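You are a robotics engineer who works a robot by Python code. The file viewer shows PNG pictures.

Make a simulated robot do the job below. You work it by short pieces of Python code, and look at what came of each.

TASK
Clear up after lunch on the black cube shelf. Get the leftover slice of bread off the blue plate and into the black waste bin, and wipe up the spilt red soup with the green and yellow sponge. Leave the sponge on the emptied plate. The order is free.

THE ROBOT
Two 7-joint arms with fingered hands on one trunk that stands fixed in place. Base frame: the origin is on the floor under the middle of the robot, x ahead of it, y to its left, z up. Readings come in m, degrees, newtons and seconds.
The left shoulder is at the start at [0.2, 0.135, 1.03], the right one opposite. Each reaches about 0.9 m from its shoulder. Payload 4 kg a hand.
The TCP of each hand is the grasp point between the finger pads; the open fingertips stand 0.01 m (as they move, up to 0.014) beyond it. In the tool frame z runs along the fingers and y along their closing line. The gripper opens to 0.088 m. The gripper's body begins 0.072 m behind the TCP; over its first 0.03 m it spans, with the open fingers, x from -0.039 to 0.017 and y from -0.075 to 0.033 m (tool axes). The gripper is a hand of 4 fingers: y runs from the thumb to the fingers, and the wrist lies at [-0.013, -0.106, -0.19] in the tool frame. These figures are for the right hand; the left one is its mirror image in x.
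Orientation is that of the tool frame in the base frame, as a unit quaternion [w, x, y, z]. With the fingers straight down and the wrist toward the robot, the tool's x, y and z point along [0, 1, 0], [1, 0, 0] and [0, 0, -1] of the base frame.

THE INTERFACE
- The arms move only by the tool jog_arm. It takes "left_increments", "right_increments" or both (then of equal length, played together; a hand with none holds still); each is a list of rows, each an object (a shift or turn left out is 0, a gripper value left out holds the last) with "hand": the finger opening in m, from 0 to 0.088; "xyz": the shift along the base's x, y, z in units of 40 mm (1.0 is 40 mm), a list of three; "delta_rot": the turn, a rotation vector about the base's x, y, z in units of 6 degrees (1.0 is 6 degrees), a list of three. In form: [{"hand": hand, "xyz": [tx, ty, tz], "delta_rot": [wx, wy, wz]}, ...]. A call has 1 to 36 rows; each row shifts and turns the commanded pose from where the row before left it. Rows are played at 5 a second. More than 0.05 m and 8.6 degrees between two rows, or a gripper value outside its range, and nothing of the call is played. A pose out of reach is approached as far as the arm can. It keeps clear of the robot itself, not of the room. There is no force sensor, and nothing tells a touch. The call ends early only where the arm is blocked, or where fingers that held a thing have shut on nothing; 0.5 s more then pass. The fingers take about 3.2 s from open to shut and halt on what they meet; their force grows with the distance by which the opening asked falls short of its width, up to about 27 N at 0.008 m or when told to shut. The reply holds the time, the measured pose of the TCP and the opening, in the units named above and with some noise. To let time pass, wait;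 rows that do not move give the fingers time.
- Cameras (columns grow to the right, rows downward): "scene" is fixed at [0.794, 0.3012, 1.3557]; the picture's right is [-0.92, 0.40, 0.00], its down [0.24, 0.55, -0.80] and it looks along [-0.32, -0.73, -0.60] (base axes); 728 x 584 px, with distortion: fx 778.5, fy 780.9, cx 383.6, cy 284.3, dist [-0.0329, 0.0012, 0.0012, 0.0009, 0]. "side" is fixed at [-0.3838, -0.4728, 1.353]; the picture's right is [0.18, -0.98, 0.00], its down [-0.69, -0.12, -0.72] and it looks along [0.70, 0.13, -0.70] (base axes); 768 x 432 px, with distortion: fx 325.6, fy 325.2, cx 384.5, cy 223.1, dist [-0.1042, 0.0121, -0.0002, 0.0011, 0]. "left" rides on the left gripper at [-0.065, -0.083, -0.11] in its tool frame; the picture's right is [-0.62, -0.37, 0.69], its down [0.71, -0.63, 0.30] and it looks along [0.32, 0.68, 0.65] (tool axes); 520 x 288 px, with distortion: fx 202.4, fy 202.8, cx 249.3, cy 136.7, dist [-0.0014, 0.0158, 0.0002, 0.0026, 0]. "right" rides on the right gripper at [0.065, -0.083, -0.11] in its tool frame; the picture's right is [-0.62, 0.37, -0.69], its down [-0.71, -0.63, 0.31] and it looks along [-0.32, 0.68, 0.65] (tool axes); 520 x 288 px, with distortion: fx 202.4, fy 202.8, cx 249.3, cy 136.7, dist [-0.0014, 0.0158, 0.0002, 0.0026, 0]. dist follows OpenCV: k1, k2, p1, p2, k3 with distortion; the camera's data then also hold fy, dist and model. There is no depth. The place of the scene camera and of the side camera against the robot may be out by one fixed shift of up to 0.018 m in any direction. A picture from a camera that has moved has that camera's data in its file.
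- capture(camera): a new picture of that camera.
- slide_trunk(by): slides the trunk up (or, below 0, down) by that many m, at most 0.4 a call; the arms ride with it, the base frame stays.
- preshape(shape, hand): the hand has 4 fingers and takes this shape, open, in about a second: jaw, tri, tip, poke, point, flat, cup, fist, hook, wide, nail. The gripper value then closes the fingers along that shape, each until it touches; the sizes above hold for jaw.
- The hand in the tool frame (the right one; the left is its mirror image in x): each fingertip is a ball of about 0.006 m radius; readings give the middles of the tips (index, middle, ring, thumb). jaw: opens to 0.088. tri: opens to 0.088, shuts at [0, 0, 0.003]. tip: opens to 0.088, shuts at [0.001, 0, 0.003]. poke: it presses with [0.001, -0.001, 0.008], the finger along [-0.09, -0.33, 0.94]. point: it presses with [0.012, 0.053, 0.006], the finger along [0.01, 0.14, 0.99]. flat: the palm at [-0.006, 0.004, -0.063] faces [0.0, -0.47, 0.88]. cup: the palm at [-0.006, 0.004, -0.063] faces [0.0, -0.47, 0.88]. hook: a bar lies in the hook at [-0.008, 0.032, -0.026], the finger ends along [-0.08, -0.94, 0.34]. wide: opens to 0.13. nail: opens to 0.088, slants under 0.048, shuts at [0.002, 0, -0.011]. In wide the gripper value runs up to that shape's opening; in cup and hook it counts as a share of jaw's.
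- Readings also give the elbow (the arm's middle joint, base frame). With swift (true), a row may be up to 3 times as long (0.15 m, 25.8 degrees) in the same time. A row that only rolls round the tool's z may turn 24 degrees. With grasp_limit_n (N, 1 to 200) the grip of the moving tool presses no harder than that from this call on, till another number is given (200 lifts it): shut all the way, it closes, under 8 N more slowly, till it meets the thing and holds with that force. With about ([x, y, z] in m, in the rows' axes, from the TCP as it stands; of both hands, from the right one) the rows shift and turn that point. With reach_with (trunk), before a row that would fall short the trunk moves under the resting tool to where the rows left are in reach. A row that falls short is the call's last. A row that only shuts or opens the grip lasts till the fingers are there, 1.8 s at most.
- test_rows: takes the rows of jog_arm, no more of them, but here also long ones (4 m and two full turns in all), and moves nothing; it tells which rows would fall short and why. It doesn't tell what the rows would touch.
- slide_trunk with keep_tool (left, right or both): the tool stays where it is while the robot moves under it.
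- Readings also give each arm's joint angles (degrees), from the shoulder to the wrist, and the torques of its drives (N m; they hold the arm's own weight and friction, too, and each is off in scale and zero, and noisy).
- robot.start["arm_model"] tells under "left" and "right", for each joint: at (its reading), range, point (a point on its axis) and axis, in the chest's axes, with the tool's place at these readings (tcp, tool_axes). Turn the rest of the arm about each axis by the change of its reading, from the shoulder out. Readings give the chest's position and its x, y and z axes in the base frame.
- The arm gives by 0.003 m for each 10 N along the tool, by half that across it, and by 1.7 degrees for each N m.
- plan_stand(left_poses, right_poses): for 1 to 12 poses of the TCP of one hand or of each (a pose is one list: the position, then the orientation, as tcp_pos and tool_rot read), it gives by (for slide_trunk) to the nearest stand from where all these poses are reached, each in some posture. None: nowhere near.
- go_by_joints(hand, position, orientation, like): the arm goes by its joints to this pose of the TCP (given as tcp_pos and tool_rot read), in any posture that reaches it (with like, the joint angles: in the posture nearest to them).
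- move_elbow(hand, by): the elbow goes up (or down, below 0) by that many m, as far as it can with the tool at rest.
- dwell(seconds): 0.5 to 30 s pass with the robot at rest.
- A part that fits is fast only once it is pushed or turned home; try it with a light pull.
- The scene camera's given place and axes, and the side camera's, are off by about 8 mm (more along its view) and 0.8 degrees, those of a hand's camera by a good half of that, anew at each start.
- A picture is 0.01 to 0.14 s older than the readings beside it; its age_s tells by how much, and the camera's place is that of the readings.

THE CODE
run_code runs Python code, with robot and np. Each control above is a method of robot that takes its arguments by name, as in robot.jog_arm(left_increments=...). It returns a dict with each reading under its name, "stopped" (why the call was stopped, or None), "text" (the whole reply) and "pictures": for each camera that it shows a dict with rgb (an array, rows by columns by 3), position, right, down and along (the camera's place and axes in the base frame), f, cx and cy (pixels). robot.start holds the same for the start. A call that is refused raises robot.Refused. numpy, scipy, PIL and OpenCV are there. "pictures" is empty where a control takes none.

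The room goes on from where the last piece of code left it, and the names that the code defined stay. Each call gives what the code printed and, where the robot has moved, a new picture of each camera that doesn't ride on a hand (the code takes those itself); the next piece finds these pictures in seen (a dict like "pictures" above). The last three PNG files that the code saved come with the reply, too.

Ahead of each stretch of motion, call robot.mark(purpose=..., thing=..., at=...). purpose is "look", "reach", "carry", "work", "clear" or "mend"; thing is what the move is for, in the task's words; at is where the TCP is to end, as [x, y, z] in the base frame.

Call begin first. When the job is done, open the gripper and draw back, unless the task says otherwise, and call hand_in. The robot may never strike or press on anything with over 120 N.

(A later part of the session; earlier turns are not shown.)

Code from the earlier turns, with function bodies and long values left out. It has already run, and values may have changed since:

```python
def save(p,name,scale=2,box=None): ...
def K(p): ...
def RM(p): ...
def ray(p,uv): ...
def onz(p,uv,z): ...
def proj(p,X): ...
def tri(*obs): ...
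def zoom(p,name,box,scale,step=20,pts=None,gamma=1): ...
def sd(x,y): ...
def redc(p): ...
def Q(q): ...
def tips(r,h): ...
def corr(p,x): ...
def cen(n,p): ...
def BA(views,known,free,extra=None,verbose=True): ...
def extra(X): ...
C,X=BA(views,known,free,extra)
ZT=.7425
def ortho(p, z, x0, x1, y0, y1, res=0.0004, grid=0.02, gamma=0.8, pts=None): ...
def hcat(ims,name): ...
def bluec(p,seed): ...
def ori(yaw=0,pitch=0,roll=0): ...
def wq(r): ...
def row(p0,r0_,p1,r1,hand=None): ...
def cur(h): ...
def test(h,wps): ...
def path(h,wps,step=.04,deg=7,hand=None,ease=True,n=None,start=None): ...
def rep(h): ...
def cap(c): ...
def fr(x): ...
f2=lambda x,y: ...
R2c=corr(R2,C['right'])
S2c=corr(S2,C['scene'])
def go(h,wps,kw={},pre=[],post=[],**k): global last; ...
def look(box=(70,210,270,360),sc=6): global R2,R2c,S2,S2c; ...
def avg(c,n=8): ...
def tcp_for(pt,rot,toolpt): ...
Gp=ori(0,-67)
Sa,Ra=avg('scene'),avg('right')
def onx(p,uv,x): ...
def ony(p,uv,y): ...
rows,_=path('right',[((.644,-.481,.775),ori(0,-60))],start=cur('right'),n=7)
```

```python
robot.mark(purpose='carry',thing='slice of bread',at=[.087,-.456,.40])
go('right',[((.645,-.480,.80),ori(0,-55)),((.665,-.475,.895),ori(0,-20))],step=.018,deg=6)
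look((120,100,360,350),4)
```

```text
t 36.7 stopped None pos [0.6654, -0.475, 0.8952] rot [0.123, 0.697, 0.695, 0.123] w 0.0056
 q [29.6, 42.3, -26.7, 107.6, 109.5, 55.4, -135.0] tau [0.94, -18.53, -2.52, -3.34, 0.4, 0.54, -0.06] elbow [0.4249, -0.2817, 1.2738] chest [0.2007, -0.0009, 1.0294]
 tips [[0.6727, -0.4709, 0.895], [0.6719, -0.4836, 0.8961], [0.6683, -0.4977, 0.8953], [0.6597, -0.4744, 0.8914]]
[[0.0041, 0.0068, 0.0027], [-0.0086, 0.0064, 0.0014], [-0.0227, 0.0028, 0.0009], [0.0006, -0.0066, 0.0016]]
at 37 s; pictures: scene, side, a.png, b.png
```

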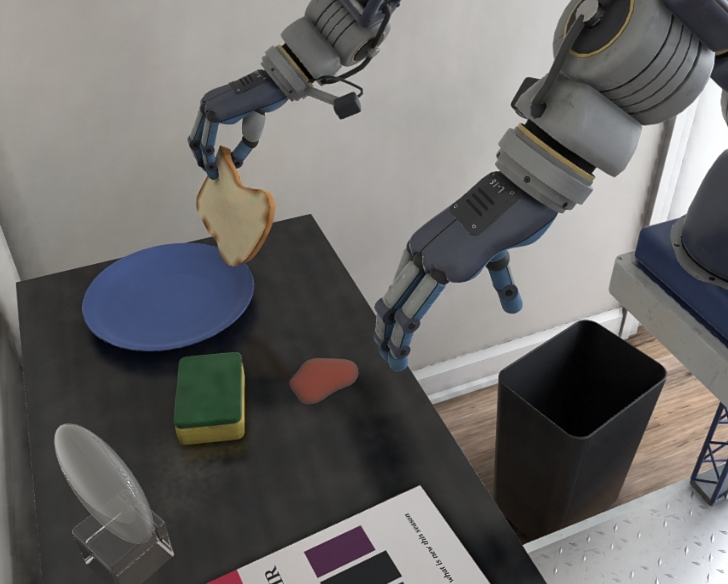

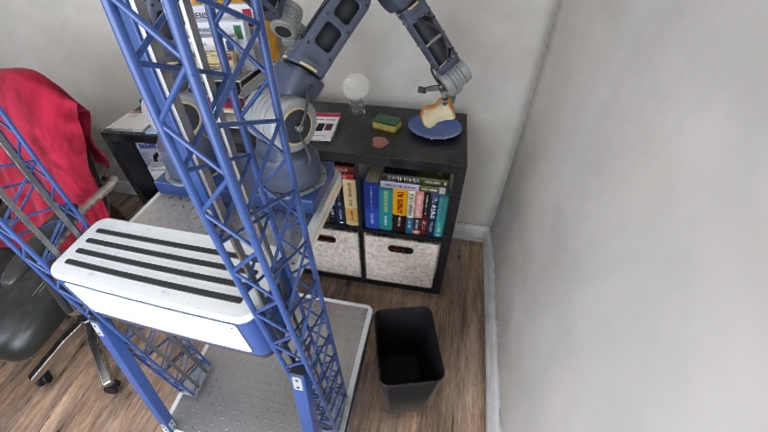

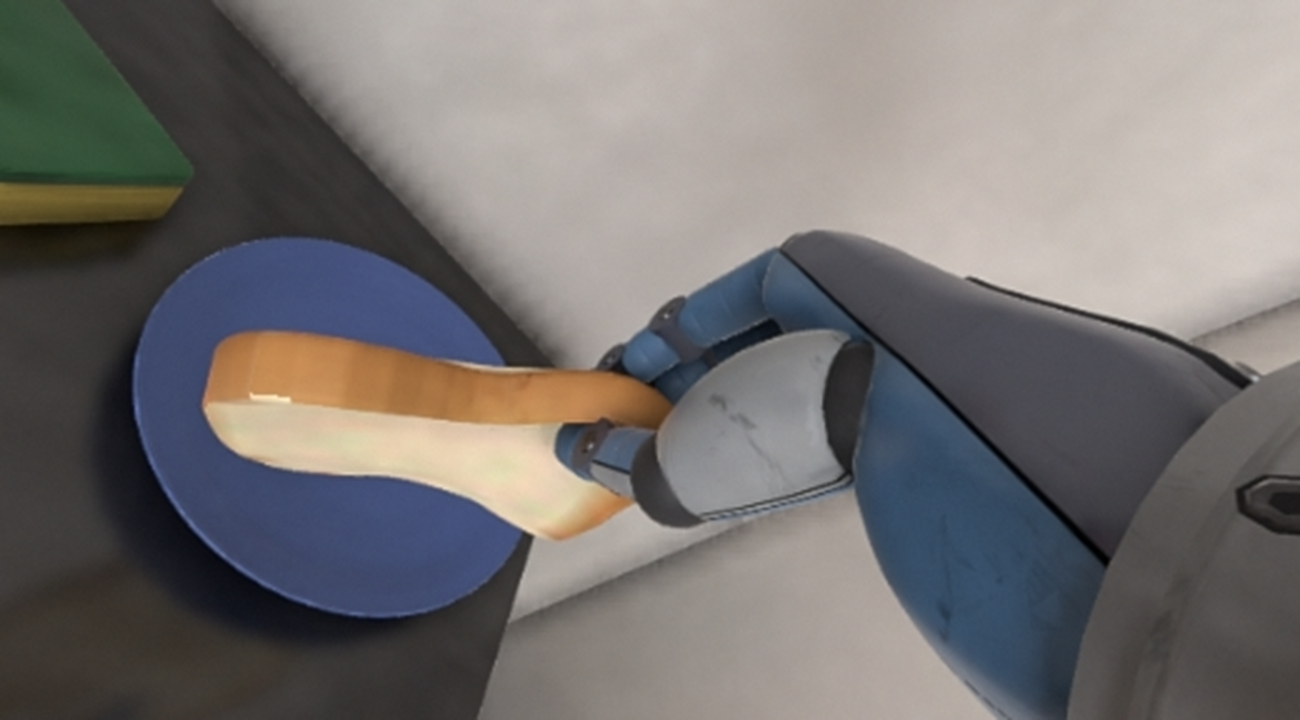

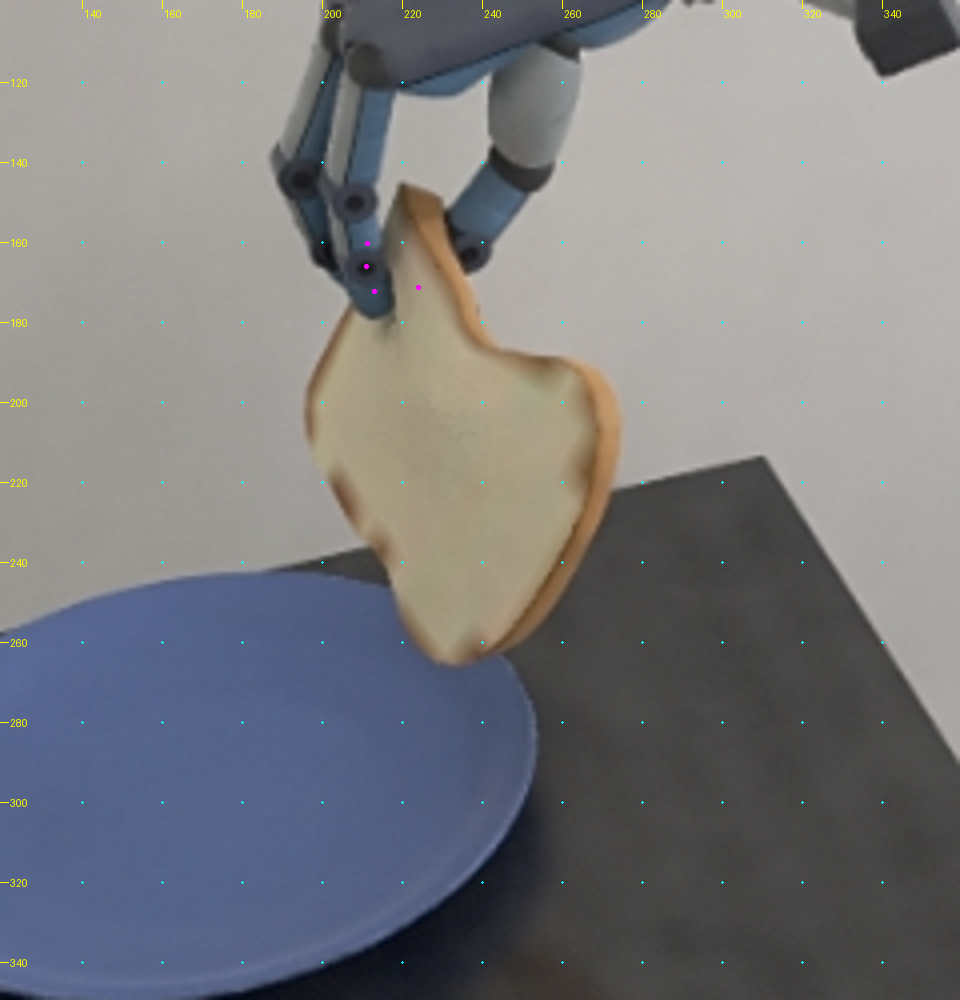

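```python
print('lowest',tri((S2c,(233,265)),(corr(cap('side'),C['side']),(428,128.5))))
wps=[((.46,-.49,.89),ori(-22,-8)),((.21,-.50,.73),ori(-62)),((.068,-.467,.53),ori(-74)),((.062,-.464,.37),ori(-74))]
rows,_=path('right',wps,start=cur('right'),step=.036)
t_=robot.test_rows(right_increments=rows)['text'];print(len(rows),t_)
if t_.startswith('every row'):
    robot.mark(purpose='carry',thing='slice of bread',at=[.062,-.464,.37])
    last=robot.jog_arm(right_increments=rows);rep('right')
    look((470,200,728,470),4)
    zoom(cap('side'),'c.png',(320,250,500,432),5,gamma=.7)
```

```text
lowest (array([ 0.6714, -0.4308,  0.7895]), array([0.0029, 0.0029]))
28 every row is in reach
right fingertips at the last pose, as now bent (base frame): [[0.067, -0.469, 0.368], [0.055, -0.473, 0.369], [0.041, -0.473, 0.37], [0.062, -0.459, 0.37]]
t 43.2 stopped None pos [0.062, -0.4649, 0.372] rot [0.002, 0.99, 0.141, -0.002] w 0.0056
 q [92.8, 116.9, -28.5, 85.1, 155.3, 67.8, -158.3] tau [0.68, -16.5, -4.01, 1.33, 0.11, 0.47, -0.07] elbow [0.1678, -0.4401, 0.8375] chest [0.2014, -0.0001, 1.0299]
 tips [[0.0678, -0.4703, 0.3693], [0.0548, -0.4728, 0.3696], [0.041, -0.4739, 0.3712], [0.0614, -0.4597, 0.372]]
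[[0.0041, 0.0068, 0.0027], [-0.0091, 0.0056, 0.0025], [-0.0227, 0.0028, 0.0009], [0.0009, -0.0052, 0.0]]
at 44 s; pictures: scene, side, a.png, b.png, c.png
```

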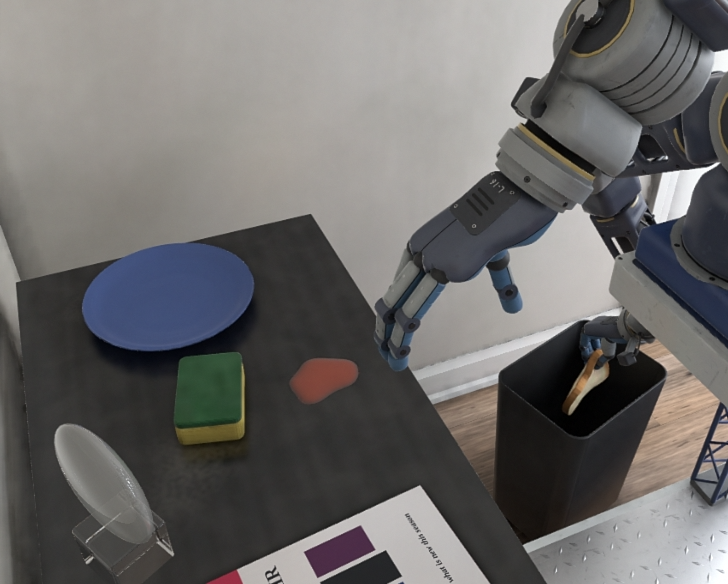

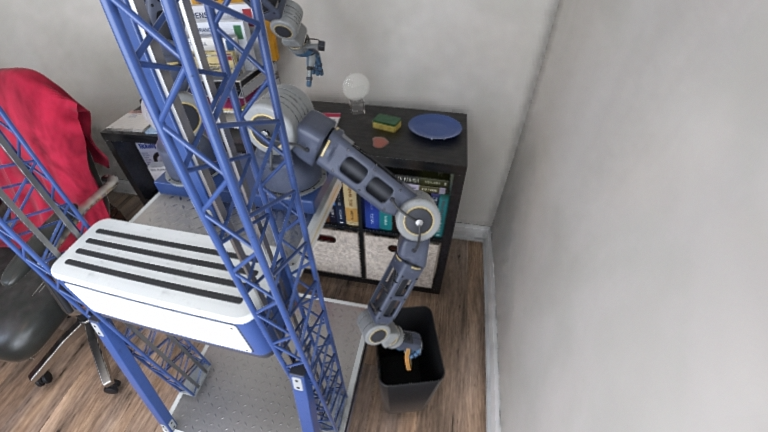

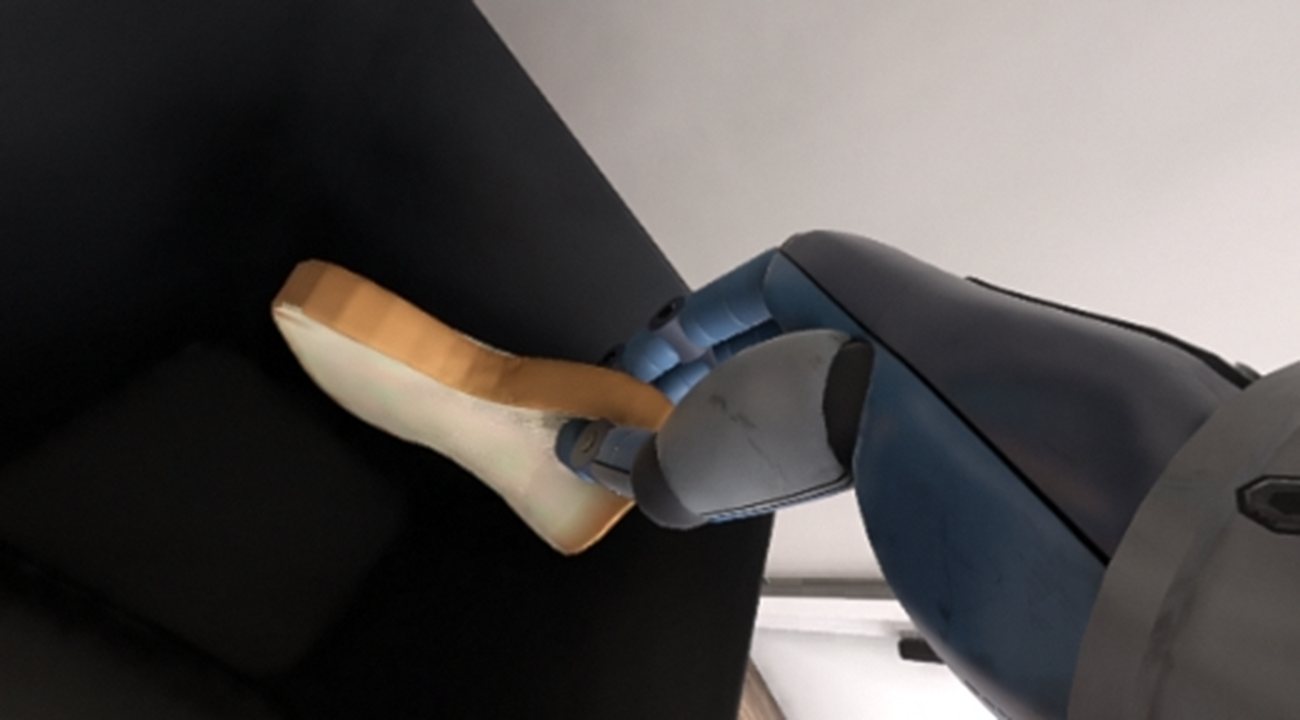

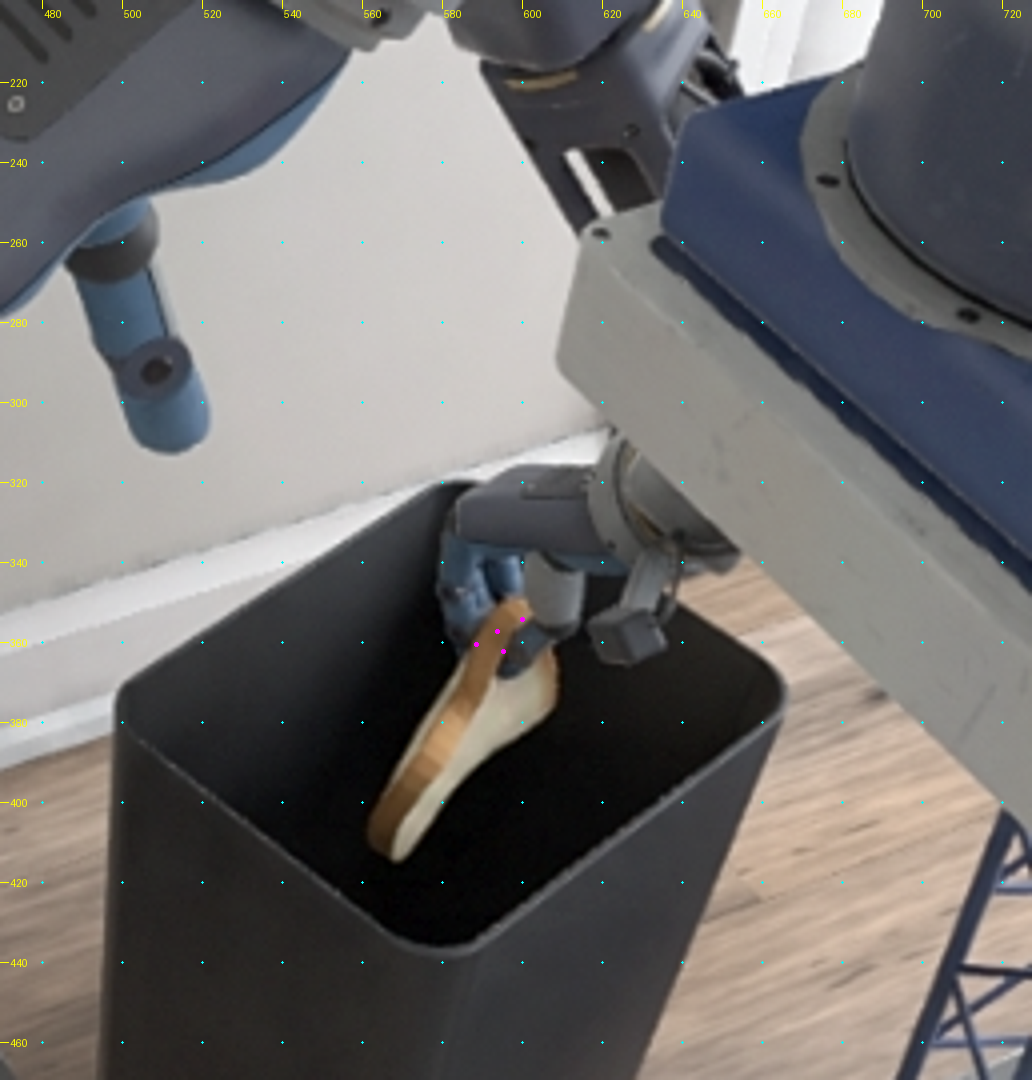

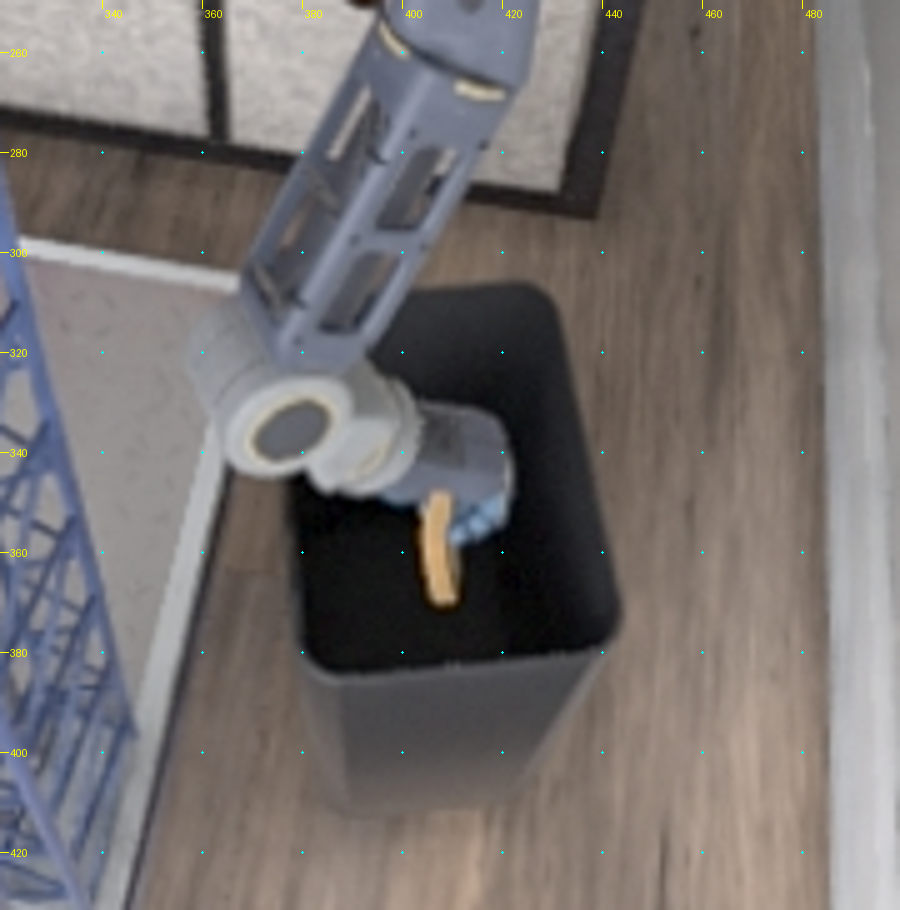

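```python
robot.mark(purpose='clear',thing='slice of bread',at=[.062,-.464,.372])
last=robot.jog_arm(right_increments=[{'hand':.045}]);rep('right')
look((470,200,728,470),3)
zoom(cap('side'),'c.png',(320,250,500,432),5,gamma=.7)
```

```text
t 45.3 stopped None pos [0.0622, -0.4652, 0.3722] rot [0.002, 0.99, 0.141, -0.002] w 0.0436
 q [92.8, 116.9, -28.4, 85.1, 155.3, 67.8, -158.3] tau [0.53, -15.34, -3.73, 0.82, 0.11, 0.36, -0.01] elbow [0.1638, -0.4406, 0.8369] chest [0.2014, 0.0, 1.0299]
 tips [[0.0752, -0.4911, 0.3686], [0.061, -0.4942, 0.3696], [0.0472, -0.4979, 0.3724], [0.0533, -0.4383, 0.3693]]
[[0.0053, 0.0285, 0.0037], [-0.0092, 0.0275, 0.0027], [-0.0235, 0.0272, 0.0], [-0.001, -0.0283, 0.0028]]
at 45 s; pictures: scene, side, a.png, b.png, c.png
```

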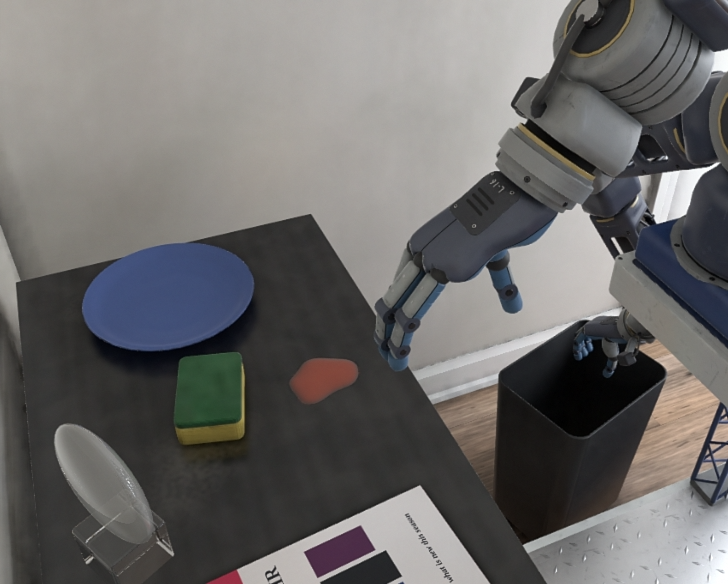

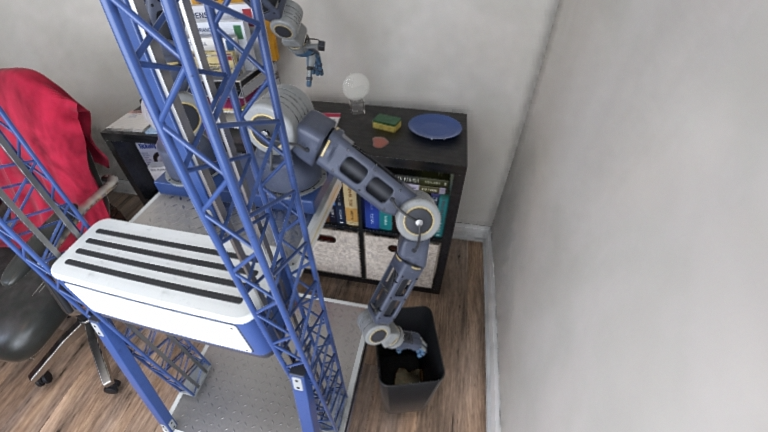

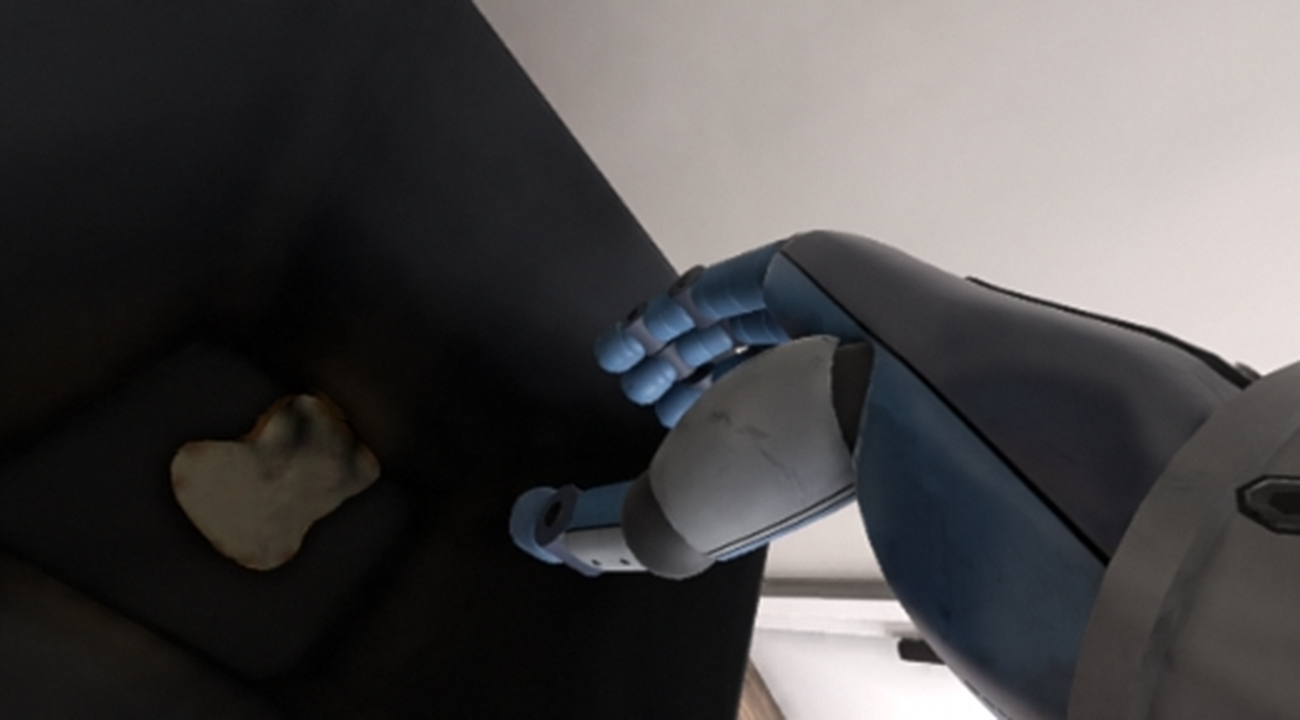

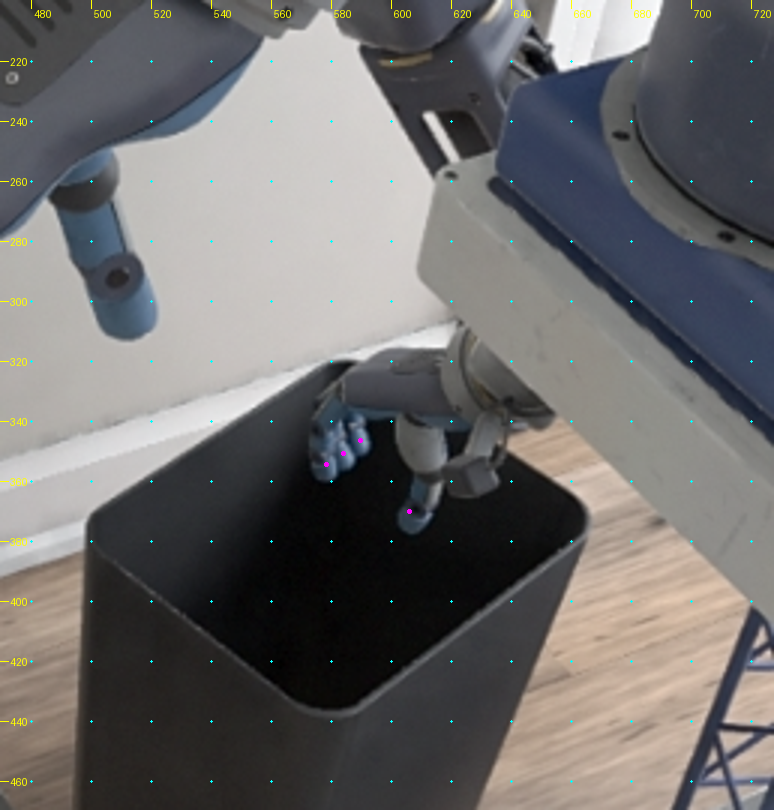

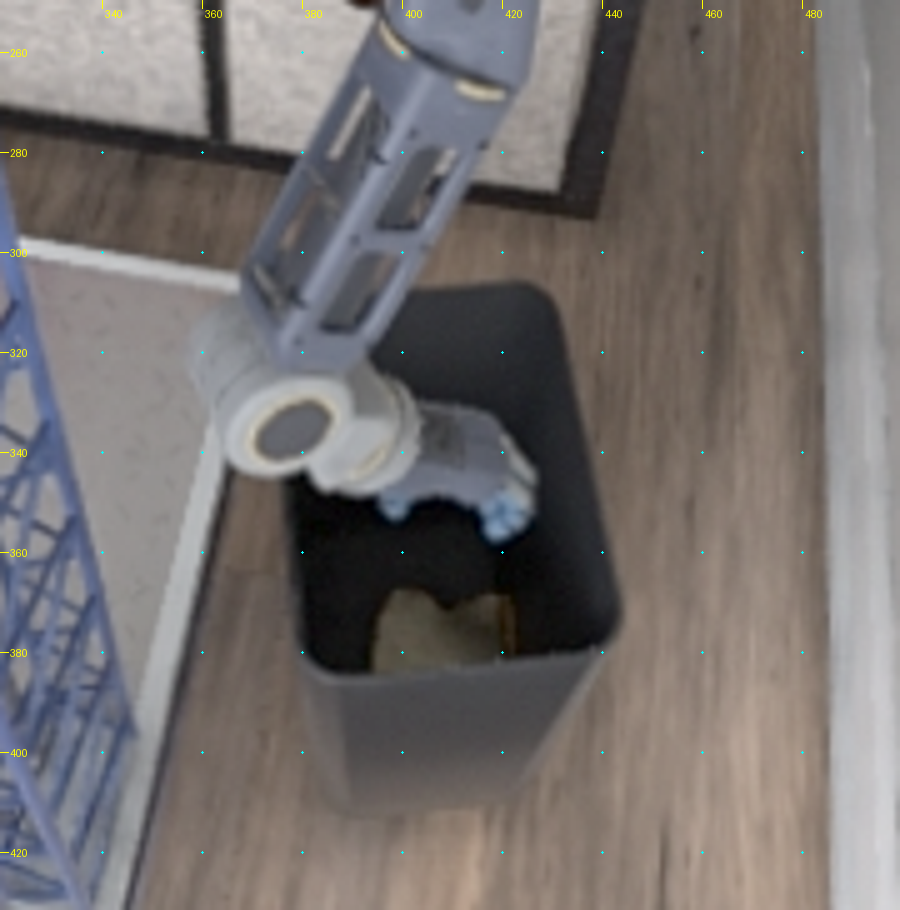

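```python
Gs=ori(-15.3)
wps=[((.10,-.48,.52),ori(-70)),((.24,-.50,.74),ori(-52)),((.48,-.44,.85),ori(-25)),((.743,-.265,.815),Gs)]
rows,_=path('right',wps,start=cur('right'),step=.043,hand=.086)
t_=robot.test_rows(right_increments=rows)['text'];print(len(rows),max(np.linalg.norm(r_['xyz']) for r_ in rows)*.04,t_)
if t_.startswith('every row'):
    robot.mark(purpose='reach',thing='green and yellow sponge',at=[.743,-.265,.761])
    last=robot.jog_arm(right_increments=rows);rep('right')
    look((140,260,380,460),4)
    hcat([ortho(p,.775,.68,.81,-.34,-.20,res=.0003) for p in (S2c,R2c)],'c.png')
```

```text
26 0.04494804860154603 every row is in reach
right fingertips at the last pose, as now bent (base frame): [[0.772, -0.267, 0.809], [0.768, -0.28, 0.81], [0.764, -0.293, 0.813], [0.715, -0.257, 0.81]]
t 51.4 stopped None pos [0.7422, -0.2649, 0.8138] rot [-0.003, 0.797, 0.604, 0.001] w 0.0818
 q [-0.1, 44.2, -19.3, 109.8, 134.2, 13.8, -125.4] tau [0.99, -19.04, -1.87, -3.14, -0.05, 0.3, -0.01] elbow [0.4754, -0.1474, 1.2621] chest [0.201, -0.001, 1.0292]
 tips [[0.7891, -0.272, 0.8104], [0.7873, -0.2871, 0.8103], [0.783, -0.3004, 0.813], [0.6956, -0.2518, 0.8119]]
[[0.0058, 0.0471, 0.0033], [-0.0092, 0.0494, 0.0033], [-0.0231, 0.0489, 0.0005], [0.0, -0.0484, 0.0021]]
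at 51 s; pictures: scene, side, a.png, b.png, c.png
```

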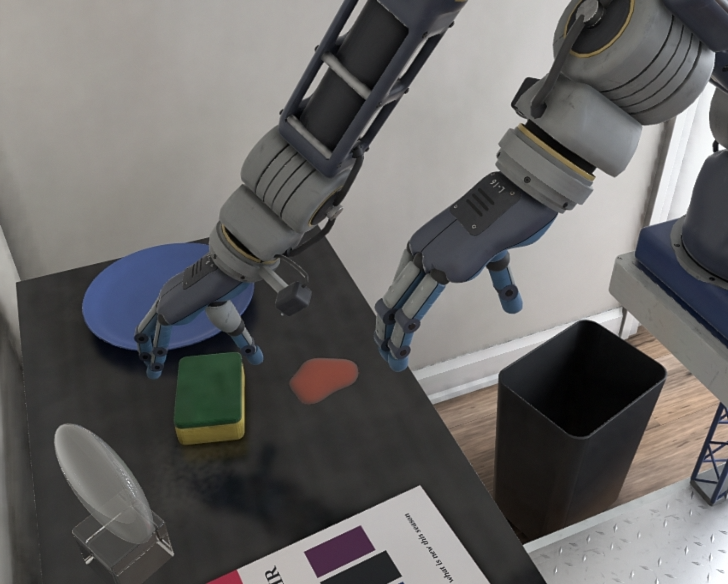

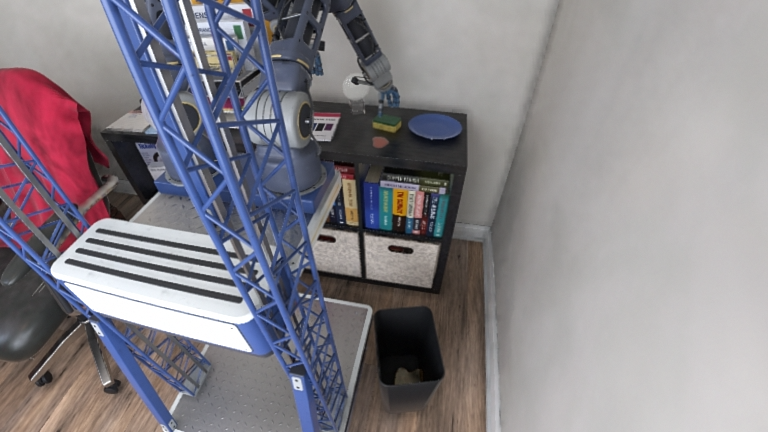

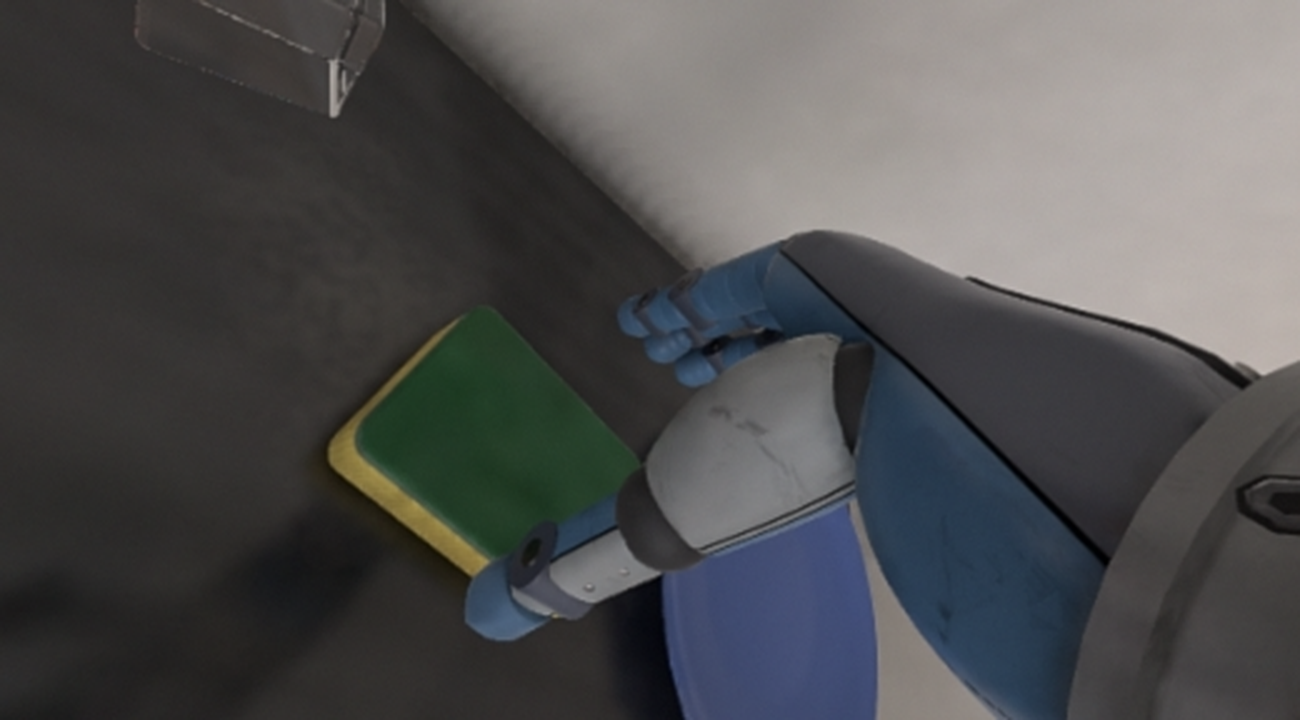

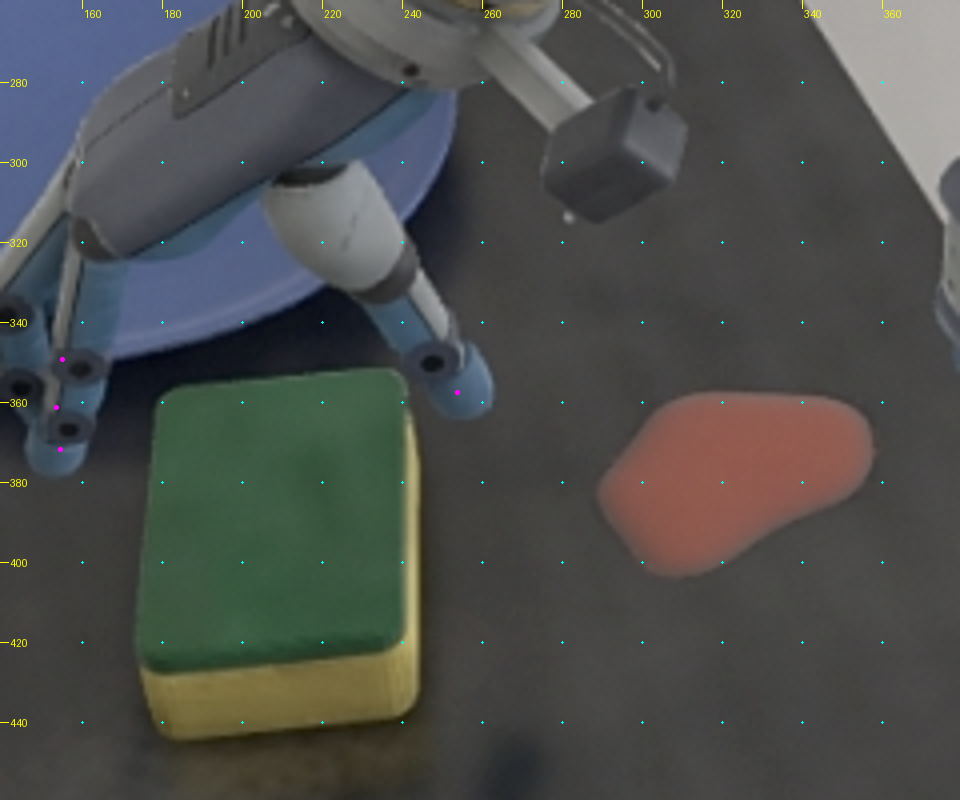

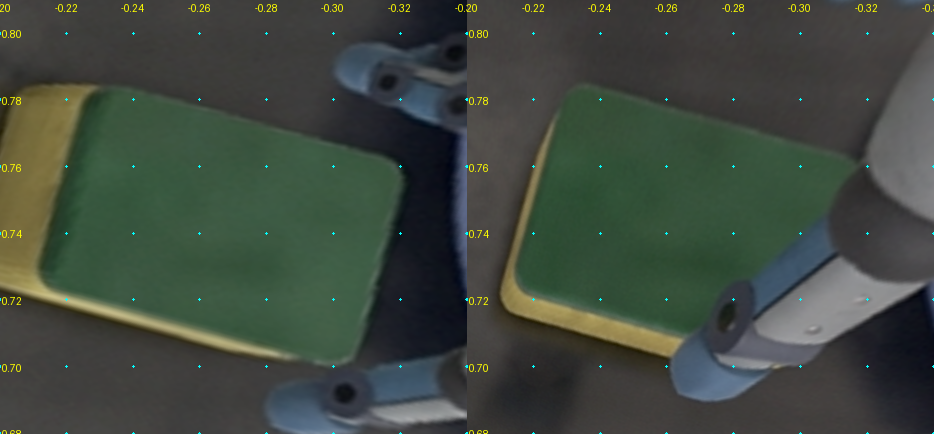

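```python
go('right',[((.743,-.265,.7605),Gs)],step=.018,hand=.078,post=[{'hand':.05}],kw=dict(grasp_limit_n=14))
look((140,300,380,470),5)
```

```text
t 53.9 stopped None pos [0.7434, -0.2651, 0.7602] rot [0.0, 0.794, 0.608, 0.002] w 0.0405
 q [-2.4, 52.4, -22.3, 108.7, 144.1, 20.7, -132.3] tau [0.37, -19.98, -2.87, -3.13, 0.05, 0.35, -0.07] elbow [0.5115, -0.1371, 1.225] chest [0.2011, -0.001, 1.0296]
 tips [[0.7705, -0.2676, 0.7575], [0.7674, -0.2817, 0.7569], [0.7639, -0.295, 0.7587], [0.7209, -0.2578, 0.7584]]
[[0.0046, 0.0268, 0.0028], [-0.0098, 0.0275, 0.0033], [-0.0235, 0.0276, 0.0015], [0.0012, -0.0236, 0.0017]]
at 54 s; pictures: scene, side, a.png, b.png
```

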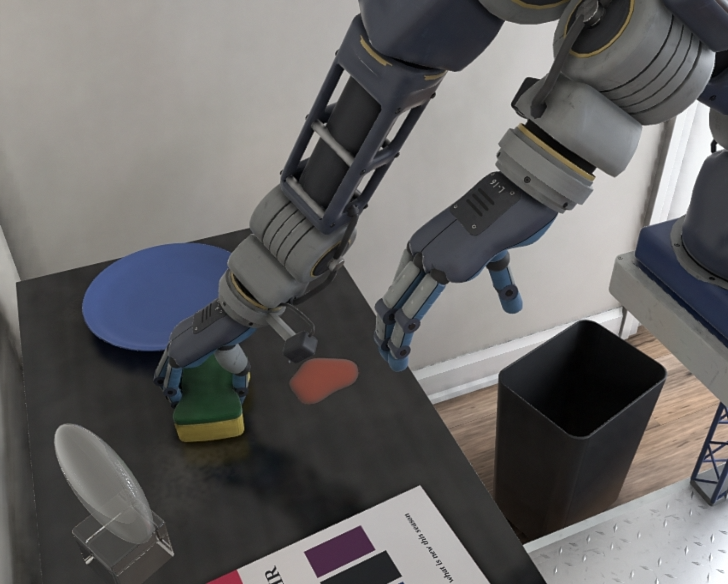

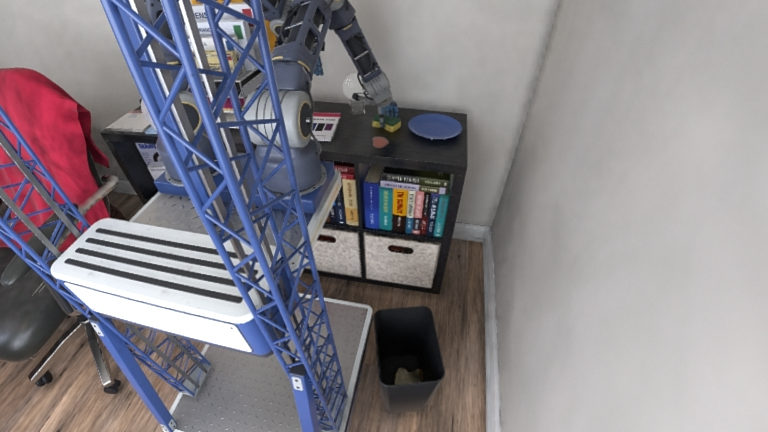

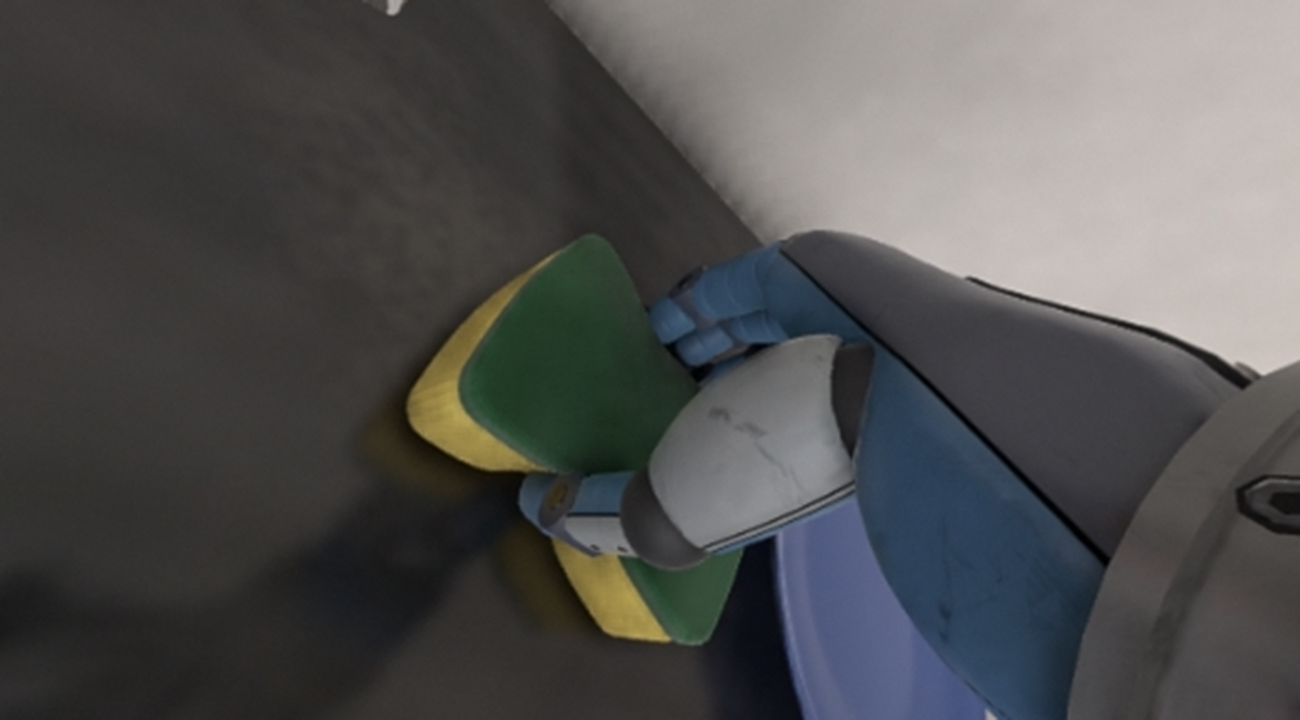

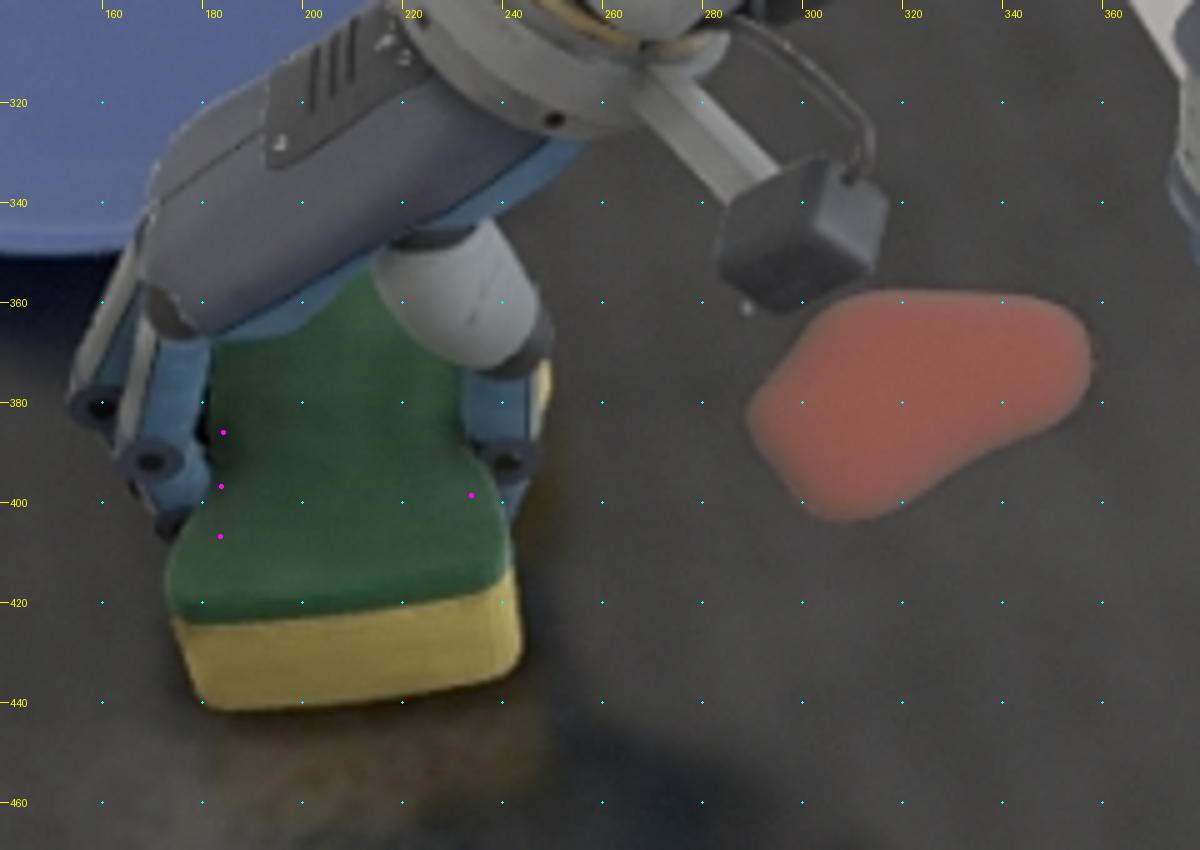

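```python
robot.mark(purpose='carry',thing='green and yellow sponge',at=[.678,-.263,.757])
Gw=ori(-3)
go('right',[((.735,-.265,.778),ori(-14)),((.70,-.264,.779),ori(-7)),((.680,-.263,.768),Gw)],step=.02)
look((180,300,400,470),5)
test('right',[((.678,-.263,.757),Gw),((.58,-.263,.757),Gw),((.58,-.245,.757),Gw),((.58,-.285,.757),Gw)])
```

```text
t 55.6 stopped None pos [0.6815, -0.2606, 0.7683] rot [-0.001, 0.727, 0.687, -0.004] w 0.0453
 q [-0.1, 48.0, -23.7, 120.3, 136.4, 32.2, -141.0] tau [1.17, -18.73, -2.87, -2.09, -0.04, 0.46, -0.07] elbow [0.4898, -0.1506, 1.247] chest [0.2008, -0.001, 1.0297]
 tips [[0.7087, -0.2575, 0.764], [0.7079, -0.2713, 0.7654], [0.7034, -0.2855, 0.7674], [0.6508, -0.2578, 0.7657]]
[[0.0047, 0.027, 0.0041], [-0.0092, 0.027, 0.0028], [-0.0236, 0.0233, 0.0008], [0.0011, -0.0308, 0.0028]]
every row is in reach
right fingertips at the last pose, as now bent (base frame): [[0.606, -0.283, 0.753], [0.606, -0.296, 0.754], [0.601, -0.31, 0.756], [0.548, -0.284, 0.753]]
at 56 s; pictures: scene, side, a.png, b.png
```

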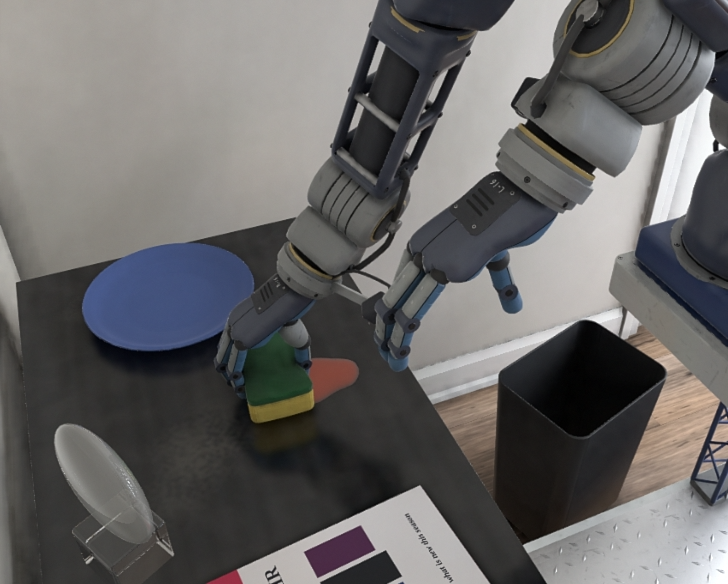

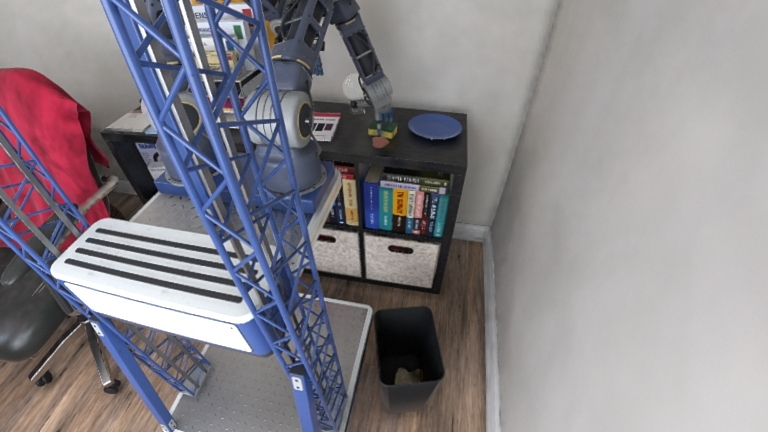

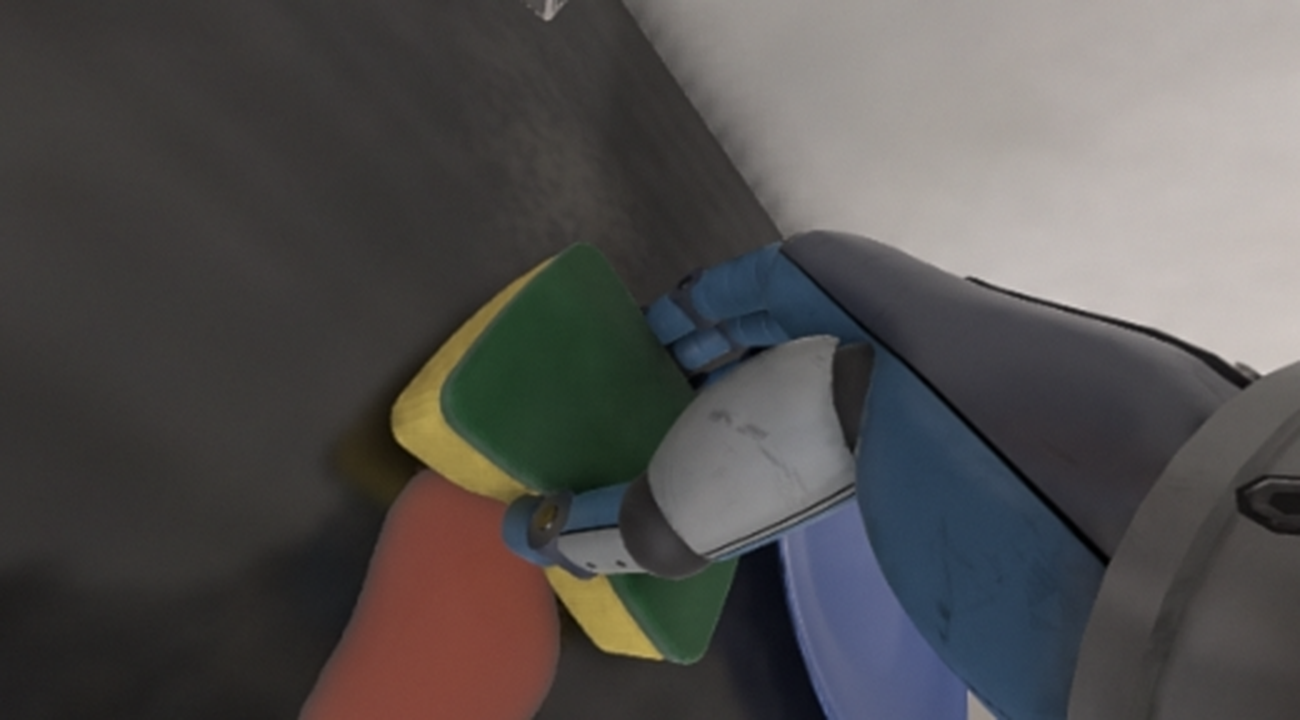

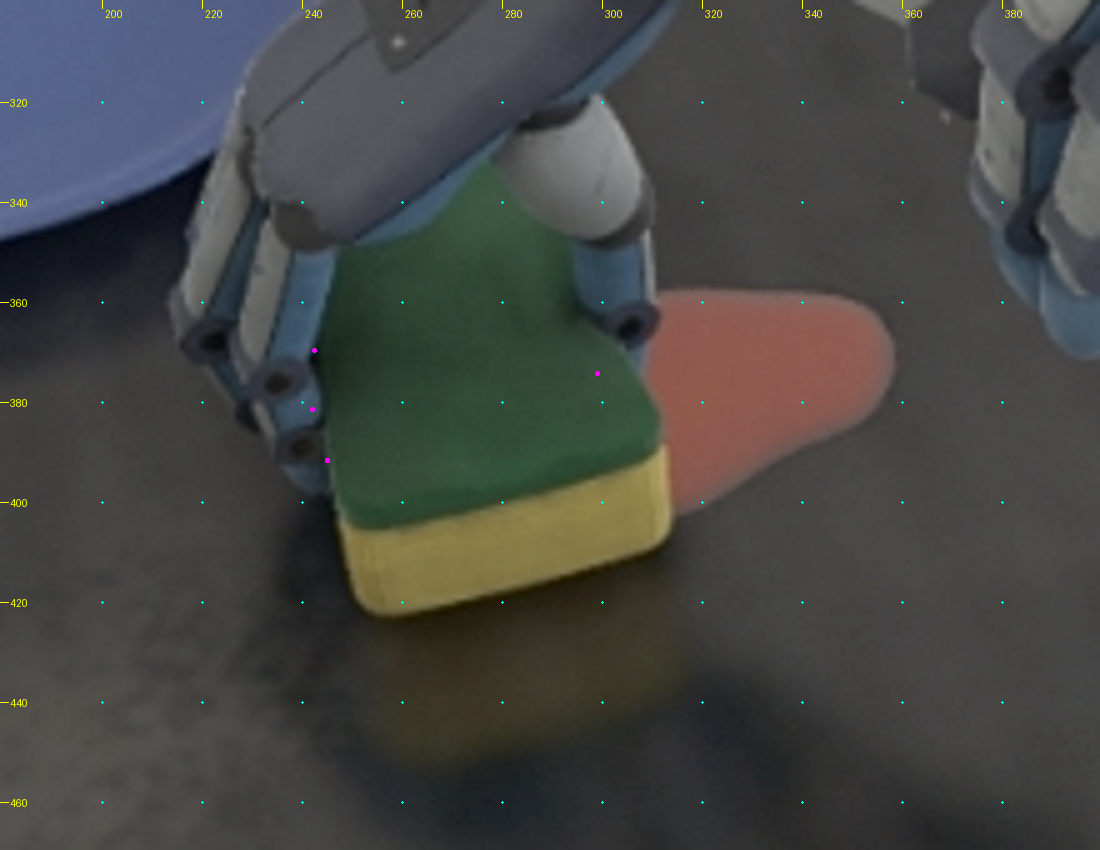

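```python
robot.mark(purpose='work',thing='spilt red soup',at=[.578,-.263,.757])
go('right',[((.674,-.263,.7565),Gw),((.578,-.263,.7565),Gw)],step=.013)
look((220,290,440,460),5)
```

```text
t 58.2 stopped None pos [0.5779, -0.2643, 0.7566] rot [0.001, 0.724, 0.69, 0.002] w 0.0448
 q [-2.7, 49.8, -32.7, 138.3, 141.2, 51.8, -151.1] tau [1.05, -14.17, -3.57, -0.04, -0.11, 0.0, -0.05] elbow [0.4938, -0.1418, 1.2398] chest [0.2008, -0.001, 1.0297]
 tips [[0.6056, -0.2614, 0.7523], [0.6044, -0.2748, 0.7539], [0.601, -0.2883, 0.7553], [0.5472, -0.2617, 0.7537]]
[[0.0042, 0.0275, 0.0044], [-0.0092, 0.027, 0.0028], [-0.0229, 0.0242, 0.0014], [0.0011, -0.0308, 0.0028]]
at 58 s; pictures: scene, side, a.png, b.png
```

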